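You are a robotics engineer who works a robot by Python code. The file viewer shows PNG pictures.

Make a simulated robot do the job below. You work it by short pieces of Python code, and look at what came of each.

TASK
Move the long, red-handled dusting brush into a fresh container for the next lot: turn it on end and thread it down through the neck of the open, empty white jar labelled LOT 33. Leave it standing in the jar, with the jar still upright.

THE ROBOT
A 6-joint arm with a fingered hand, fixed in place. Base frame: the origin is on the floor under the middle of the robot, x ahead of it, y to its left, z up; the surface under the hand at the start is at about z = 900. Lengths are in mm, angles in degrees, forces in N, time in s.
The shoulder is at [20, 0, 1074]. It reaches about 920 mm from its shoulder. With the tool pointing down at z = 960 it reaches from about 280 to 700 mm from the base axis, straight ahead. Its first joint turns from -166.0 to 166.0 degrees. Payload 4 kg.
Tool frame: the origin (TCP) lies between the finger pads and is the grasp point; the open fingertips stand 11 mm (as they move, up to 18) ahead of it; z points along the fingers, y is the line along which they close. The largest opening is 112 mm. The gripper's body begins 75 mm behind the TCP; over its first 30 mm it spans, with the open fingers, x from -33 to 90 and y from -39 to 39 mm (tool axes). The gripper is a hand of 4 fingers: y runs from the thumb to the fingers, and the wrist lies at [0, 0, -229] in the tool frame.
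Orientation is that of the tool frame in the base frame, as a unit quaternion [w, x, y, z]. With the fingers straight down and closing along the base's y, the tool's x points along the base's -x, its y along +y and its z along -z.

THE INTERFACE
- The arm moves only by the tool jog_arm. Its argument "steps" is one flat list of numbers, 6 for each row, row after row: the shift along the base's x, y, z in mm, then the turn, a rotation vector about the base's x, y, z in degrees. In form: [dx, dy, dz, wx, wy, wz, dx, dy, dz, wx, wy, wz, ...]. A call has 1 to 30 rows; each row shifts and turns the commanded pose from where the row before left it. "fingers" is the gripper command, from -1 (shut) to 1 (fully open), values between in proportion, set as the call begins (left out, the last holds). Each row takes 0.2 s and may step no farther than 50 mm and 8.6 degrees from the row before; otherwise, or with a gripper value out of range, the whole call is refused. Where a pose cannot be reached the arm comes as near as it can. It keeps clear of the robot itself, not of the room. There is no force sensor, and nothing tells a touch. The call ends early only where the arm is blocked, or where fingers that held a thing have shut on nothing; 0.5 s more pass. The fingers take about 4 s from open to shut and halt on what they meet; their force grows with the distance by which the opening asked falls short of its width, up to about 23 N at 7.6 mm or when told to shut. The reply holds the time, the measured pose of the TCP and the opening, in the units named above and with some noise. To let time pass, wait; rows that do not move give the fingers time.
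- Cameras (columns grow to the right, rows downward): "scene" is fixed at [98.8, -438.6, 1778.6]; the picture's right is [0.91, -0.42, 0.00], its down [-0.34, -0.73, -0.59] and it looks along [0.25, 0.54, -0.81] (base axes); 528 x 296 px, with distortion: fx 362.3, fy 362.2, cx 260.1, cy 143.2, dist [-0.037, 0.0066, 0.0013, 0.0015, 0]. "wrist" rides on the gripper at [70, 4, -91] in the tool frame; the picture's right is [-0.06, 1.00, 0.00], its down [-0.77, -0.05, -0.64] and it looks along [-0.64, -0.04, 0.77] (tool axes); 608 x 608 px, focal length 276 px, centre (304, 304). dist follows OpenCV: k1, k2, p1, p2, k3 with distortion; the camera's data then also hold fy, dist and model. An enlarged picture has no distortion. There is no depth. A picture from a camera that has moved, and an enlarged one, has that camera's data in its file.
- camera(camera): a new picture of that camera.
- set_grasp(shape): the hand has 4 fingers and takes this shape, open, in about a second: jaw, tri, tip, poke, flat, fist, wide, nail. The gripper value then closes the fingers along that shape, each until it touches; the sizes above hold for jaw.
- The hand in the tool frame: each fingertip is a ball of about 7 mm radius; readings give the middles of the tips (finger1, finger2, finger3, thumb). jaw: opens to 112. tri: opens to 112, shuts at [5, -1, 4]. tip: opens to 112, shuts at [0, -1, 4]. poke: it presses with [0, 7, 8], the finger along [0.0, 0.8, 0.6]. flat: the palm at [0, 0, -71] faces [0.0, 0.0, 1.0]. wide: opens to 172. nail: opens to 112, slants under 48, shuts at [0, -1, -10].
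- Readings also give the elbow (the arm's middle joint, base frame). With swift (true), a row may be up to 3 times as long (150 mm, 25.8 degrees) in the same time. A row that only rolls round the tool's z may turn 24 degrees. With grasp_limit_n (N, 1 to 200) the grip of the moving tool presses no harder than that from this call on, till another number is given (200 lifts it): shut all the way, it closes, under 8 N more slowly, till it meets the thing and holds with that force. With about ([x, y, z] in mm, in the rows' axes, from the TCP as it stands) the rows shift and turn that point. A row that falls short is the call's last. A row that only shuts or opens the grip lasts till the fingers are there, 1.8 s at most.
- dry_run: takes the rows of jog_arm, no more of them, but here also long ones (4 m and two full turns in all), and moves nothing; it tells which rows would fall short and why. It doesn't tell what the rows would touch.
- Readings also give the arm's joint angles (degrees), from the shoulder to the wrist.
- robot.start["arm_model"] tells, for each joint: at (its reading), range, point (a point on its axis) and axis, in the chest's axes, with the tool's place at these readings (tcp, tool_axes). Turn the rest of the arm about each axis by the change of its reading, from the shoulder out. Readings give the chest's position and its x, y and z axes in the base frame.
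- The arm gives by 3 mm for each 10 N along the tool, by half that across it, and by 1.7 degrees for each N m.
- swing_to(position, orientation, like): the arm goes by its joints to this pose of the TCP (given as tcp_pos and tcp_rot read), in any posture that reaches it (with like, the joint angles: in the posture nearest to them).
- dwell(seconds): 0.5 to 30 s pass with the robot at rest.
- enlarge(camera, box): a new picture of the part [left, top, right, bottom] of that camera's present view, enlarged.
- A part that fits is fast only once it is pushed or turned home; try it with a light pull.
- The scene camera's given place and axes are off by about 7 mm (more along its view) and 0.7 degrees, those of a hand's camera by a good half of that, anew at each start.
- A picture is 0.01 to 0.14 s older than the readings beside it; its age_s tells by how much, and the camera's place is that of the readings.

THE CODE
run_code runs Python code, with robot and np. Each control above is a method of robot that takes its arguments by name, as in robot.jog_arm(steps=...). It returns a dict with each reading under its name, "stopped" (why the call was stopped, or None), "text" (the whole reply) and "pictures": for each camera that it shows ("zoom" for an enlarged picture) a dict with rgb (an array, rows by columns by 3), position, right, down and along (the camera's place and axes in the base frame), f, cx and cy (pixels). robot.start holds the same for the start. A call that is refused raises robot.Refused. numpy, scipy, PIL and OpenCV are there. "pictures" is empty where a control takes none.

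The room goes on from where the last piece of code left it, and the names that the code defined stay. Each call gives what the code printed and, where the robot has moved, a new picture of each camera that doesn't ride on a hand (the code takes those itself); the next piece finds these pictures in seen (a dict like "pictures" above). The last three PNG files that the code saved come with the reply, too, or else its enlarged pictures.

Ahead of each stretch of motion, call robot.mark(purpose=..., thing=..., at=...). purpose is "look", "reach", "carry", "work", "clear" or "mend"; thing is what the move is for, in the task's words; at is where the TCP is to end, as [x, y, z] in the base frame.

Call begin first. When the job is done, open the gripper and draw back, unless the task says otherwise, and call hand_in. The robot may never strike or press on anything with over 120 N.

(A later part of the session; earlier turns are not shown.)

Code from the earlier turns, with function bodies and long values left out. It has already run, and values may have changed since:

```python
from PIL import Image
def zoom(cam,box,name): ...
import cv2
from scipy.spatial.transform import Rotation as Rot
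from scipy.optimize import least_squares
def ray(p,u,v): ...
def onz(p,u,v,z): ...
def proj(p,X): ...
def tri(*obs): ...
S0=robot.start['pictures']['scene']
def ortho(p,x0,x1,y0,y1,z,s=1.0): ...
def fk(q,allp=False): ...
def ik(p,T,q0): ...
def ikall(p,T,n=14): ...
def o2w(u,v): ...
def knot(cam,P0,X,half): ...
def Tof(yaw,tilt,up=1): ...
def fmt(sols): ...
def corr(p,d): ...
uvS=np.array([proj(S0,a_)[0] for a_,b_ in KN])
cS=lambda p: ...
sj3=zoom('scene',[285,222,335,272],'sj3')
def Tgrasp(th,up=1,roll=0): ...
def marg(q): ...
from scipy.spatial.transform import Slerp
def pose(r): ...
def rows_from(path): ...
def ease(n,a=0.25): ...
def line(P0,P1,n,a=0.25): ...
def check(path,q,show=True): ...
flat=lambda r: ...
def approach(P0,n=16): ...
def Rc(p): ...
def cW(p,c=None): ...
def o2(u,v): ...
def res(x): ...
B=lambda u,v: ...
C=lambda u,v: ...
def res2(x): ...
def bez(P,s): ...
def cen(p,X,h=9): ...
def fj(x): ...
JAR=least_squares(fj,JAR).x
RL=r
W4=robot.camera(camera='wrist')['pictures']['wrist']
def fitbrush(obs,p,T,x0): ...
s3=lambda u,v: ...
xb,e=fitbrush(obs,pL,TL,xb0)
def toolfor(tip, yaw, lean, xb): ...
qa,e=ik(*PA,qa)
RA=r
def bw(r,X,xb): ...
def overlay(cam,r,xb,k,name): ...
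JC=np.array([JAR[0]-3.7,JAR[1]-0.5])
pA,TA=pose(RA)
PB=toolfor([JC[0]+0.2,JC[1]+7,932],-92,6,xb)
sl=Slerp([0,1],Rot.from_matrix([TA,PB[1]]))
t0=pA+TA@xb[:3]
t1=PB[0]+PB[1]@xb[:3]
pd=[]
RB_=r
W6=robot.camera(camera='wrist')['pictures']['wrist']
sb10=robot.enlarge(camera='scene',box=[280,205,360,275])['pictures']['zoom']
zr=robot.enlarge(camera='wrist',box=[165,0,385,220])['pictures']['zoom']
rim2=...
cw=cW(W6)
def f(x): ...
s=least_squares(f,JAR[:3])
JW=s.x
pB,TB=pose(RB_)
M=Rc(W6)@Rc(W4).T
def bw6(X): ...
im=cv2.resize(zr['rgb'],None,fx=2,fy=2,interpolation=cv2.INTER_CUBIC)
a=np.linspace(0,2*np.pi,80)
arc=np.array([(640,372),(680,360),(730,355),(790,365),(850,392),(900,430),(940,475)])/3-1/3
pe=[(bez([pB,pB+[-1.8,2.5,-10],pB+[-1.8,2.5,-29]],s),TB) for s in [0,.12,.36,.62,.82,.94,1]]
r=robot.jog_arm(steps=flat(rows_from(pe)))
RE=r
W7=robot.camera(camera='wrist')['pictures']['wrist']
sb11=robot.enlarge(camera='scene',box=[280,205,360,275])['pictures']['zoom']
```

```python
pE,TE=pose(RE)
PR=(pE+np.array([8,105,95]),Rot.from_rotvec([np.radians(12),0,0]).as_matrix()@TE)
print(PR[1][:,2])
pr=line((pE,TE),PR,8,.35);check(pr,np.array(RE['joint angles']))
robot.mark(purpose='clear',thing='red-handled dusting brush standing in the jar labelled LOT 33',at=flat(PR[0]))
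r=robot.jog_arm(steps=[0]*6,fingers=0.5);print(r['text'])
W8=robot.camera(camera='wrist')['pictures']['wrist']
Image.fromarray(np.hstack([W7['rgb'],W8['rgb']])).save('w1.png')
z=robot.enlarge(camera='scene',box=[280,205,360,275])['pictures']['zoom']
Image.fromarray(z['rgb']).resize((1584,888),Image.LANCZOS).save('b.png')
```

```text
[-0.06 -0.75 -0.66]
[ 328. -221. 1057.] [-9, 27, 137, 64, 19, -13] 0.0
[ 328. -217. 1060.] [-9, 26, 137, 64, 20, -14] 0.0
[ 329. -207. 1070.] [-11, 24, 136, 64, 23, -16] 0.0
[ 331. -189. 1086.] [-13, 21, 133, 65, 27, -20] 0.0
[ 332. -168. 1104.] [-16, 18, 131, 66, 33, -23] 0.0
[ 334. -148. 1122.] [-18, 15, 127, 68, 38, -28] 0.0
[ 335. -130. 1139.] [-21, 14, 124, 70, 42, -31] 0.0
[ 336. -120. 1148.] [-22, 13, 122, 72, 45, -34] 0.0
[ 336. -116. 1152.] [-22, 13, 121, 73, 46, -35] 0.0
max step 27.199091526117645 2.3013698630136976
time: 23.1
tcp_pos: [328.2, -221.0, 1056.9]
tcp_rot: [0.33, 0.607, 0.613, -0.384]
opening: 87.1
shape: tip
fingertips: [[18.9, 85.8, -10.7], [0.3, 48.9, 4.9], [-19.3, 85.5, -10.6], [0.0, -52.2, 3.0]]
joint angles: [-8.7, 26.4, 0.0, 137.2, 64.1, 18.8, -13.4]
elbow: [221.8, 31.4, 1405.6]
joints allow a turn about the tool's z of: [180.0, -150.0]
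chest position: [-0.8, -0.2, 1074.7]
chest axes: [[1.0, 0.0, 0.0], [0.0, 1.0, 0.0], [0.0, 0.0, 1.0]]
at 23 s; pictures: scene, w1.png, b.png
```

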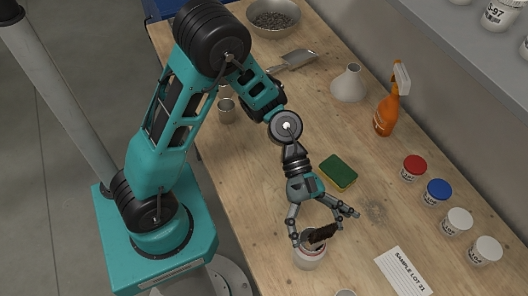

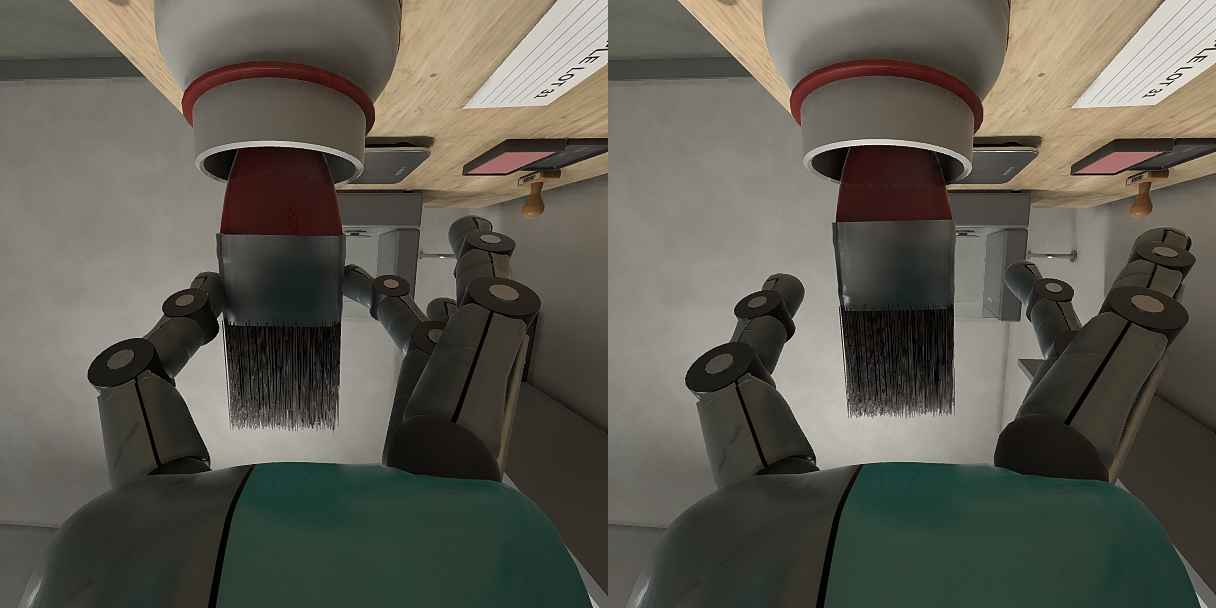

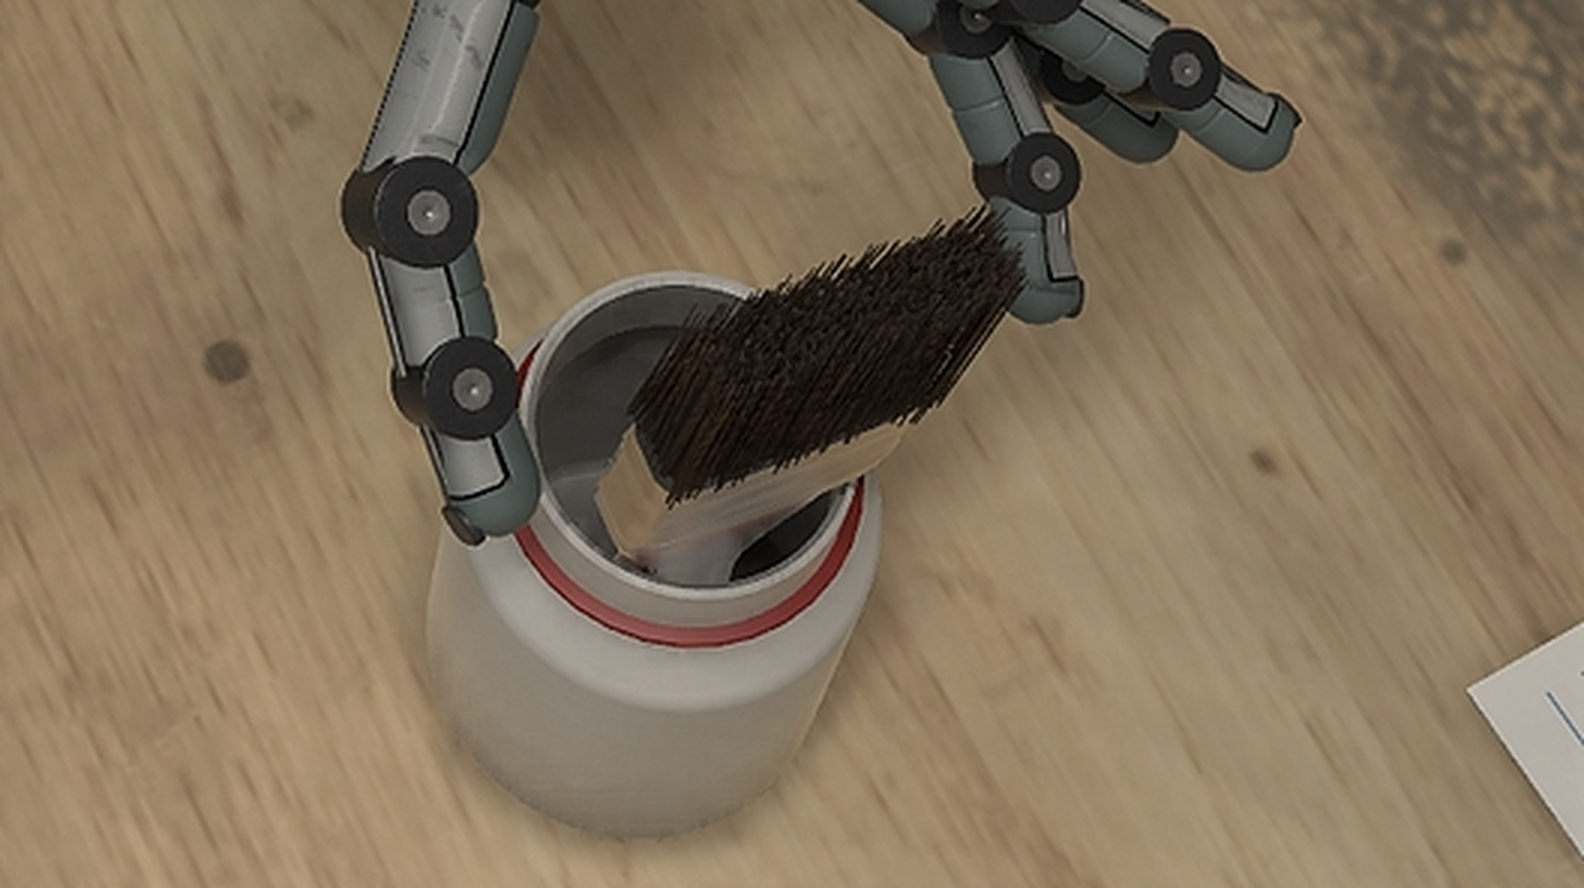

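```python
r=robot.jog_arm(steps=flat(rows_from(pr)),fingers=1);print(r['text'])
W9=robot.camera(camera='wrist')['pictures']['wrist']
Image.fromarray(W9['rgb'][::-1,::-1]).save('w1.png')
S9=robot.camera(camera='scene')['pictures']['scene']
Image.fromarray(np.vstack([S0['rgb'],S9['rgb']])).resize((1056,1184),Image.LANCZOS).save('a.png')
z=robot.enlarge(camera='scene',box=[280,205,360,275])['pictures']['zoom']
Image.fromarray(z['rgb']).resize((1584,888),Image.LANCZOS).save('b.png')
```

```text
time: 25.1
tcp_pos: [336.2, -114.3, 1151.5]
tcp_rot: [0.266, 0.636, 0.651, -0.317]
opening: 112.0
shape: tip
fingertips: [[18.9, 85.8, -10.7], [-0.3, 63.7, 5.0], [-19.3, 85.5, -10.6], [-0.3, -64.1, 2.8]]
joint angles: [-22.7, 12.6, 0.0, 120.9, 73.1, 45.5, -34.7]
elbow: [129.4, 46.0, 1443.1]
joints allow a turn about the tool's z of: [200.0, -130.0]
chest position: [-0.8, -0.2, 1074.7]
chest axes: [[1.0, 0.0, 0.0], [0.0, 1.0, 0.0], [0.0, 0.0, 1.0]]
at 25 s; pictures: scene, w1.png, a.png, b.png
```

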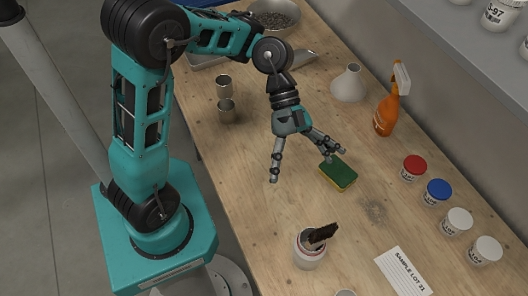

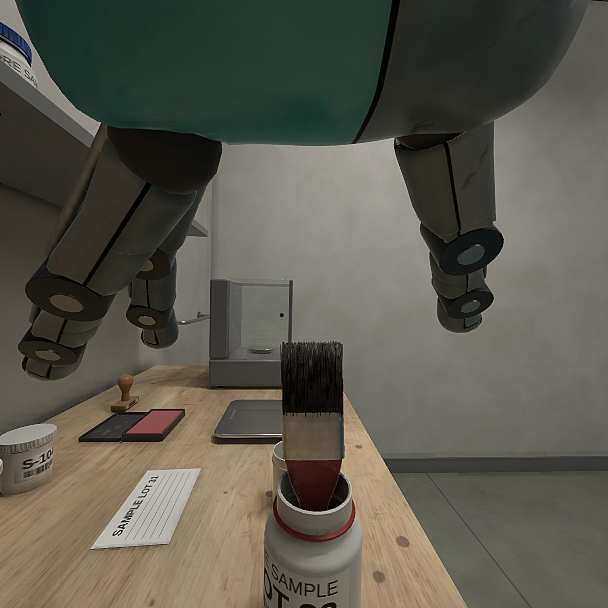

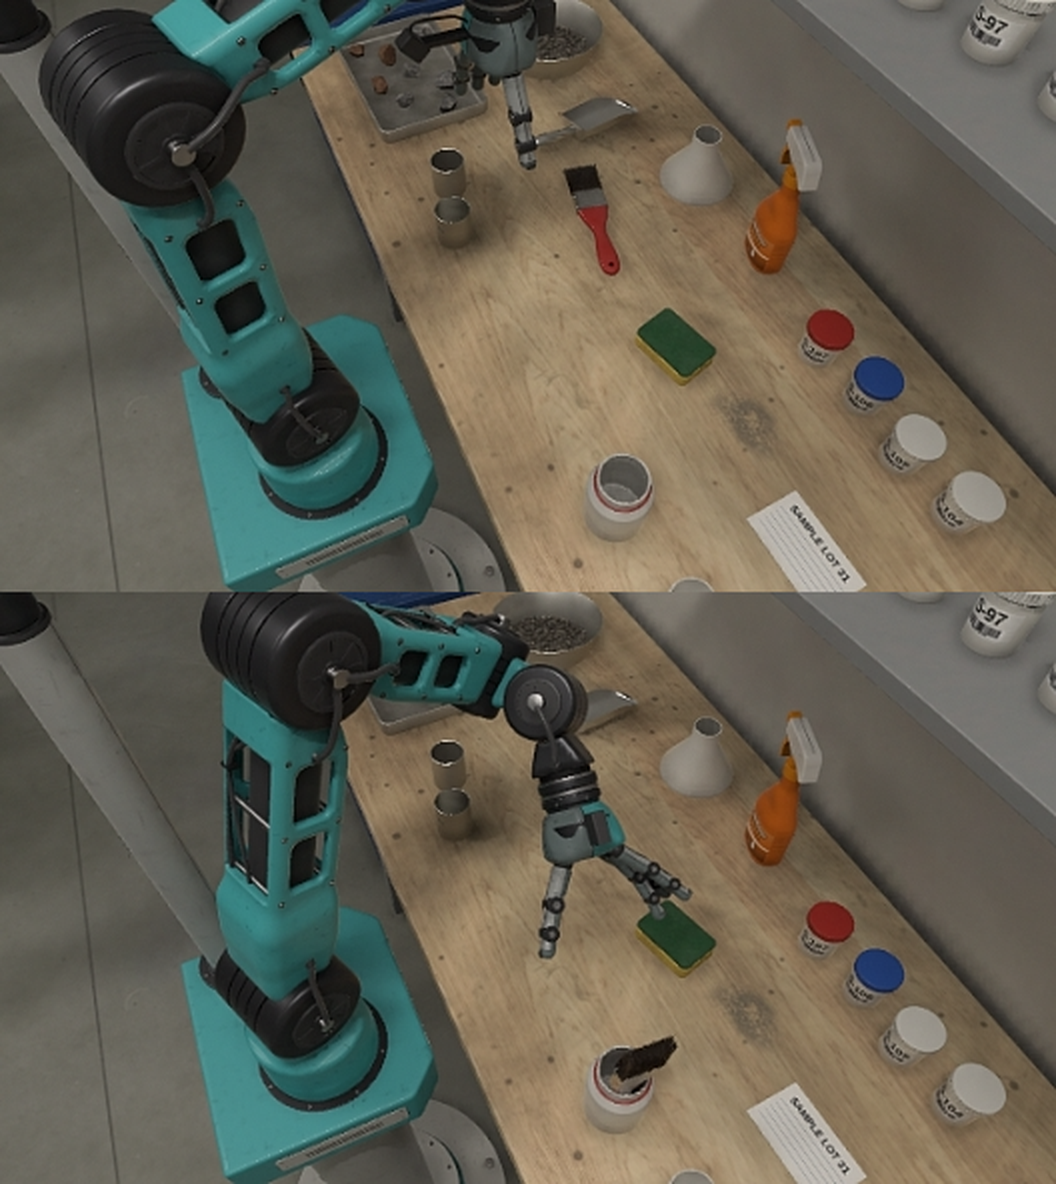

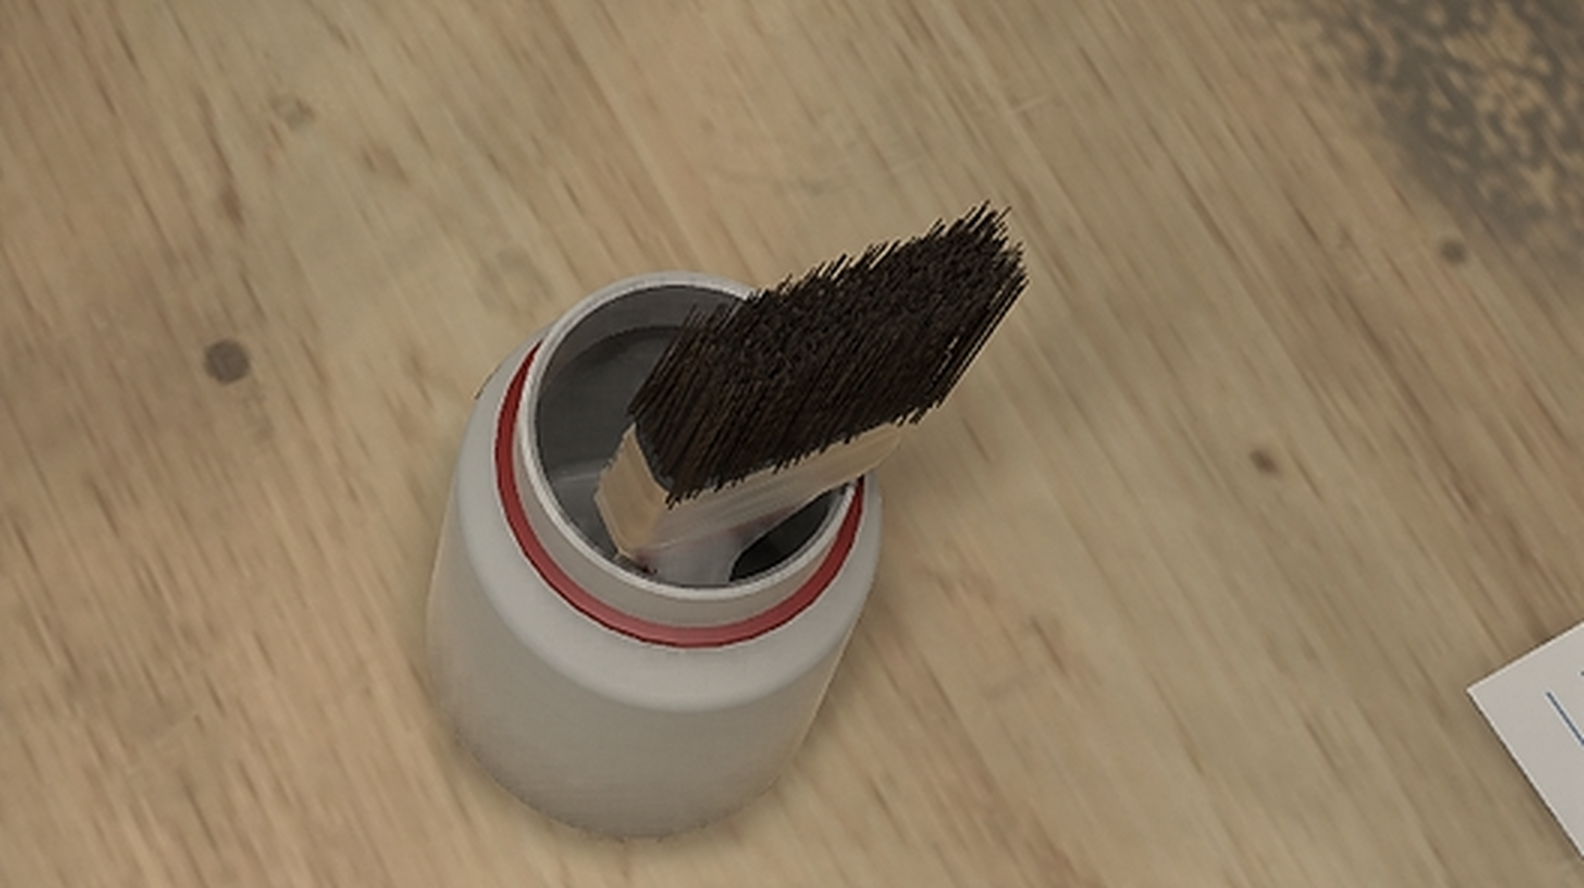

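Request:
hand_in()

```text
Handed in.
```

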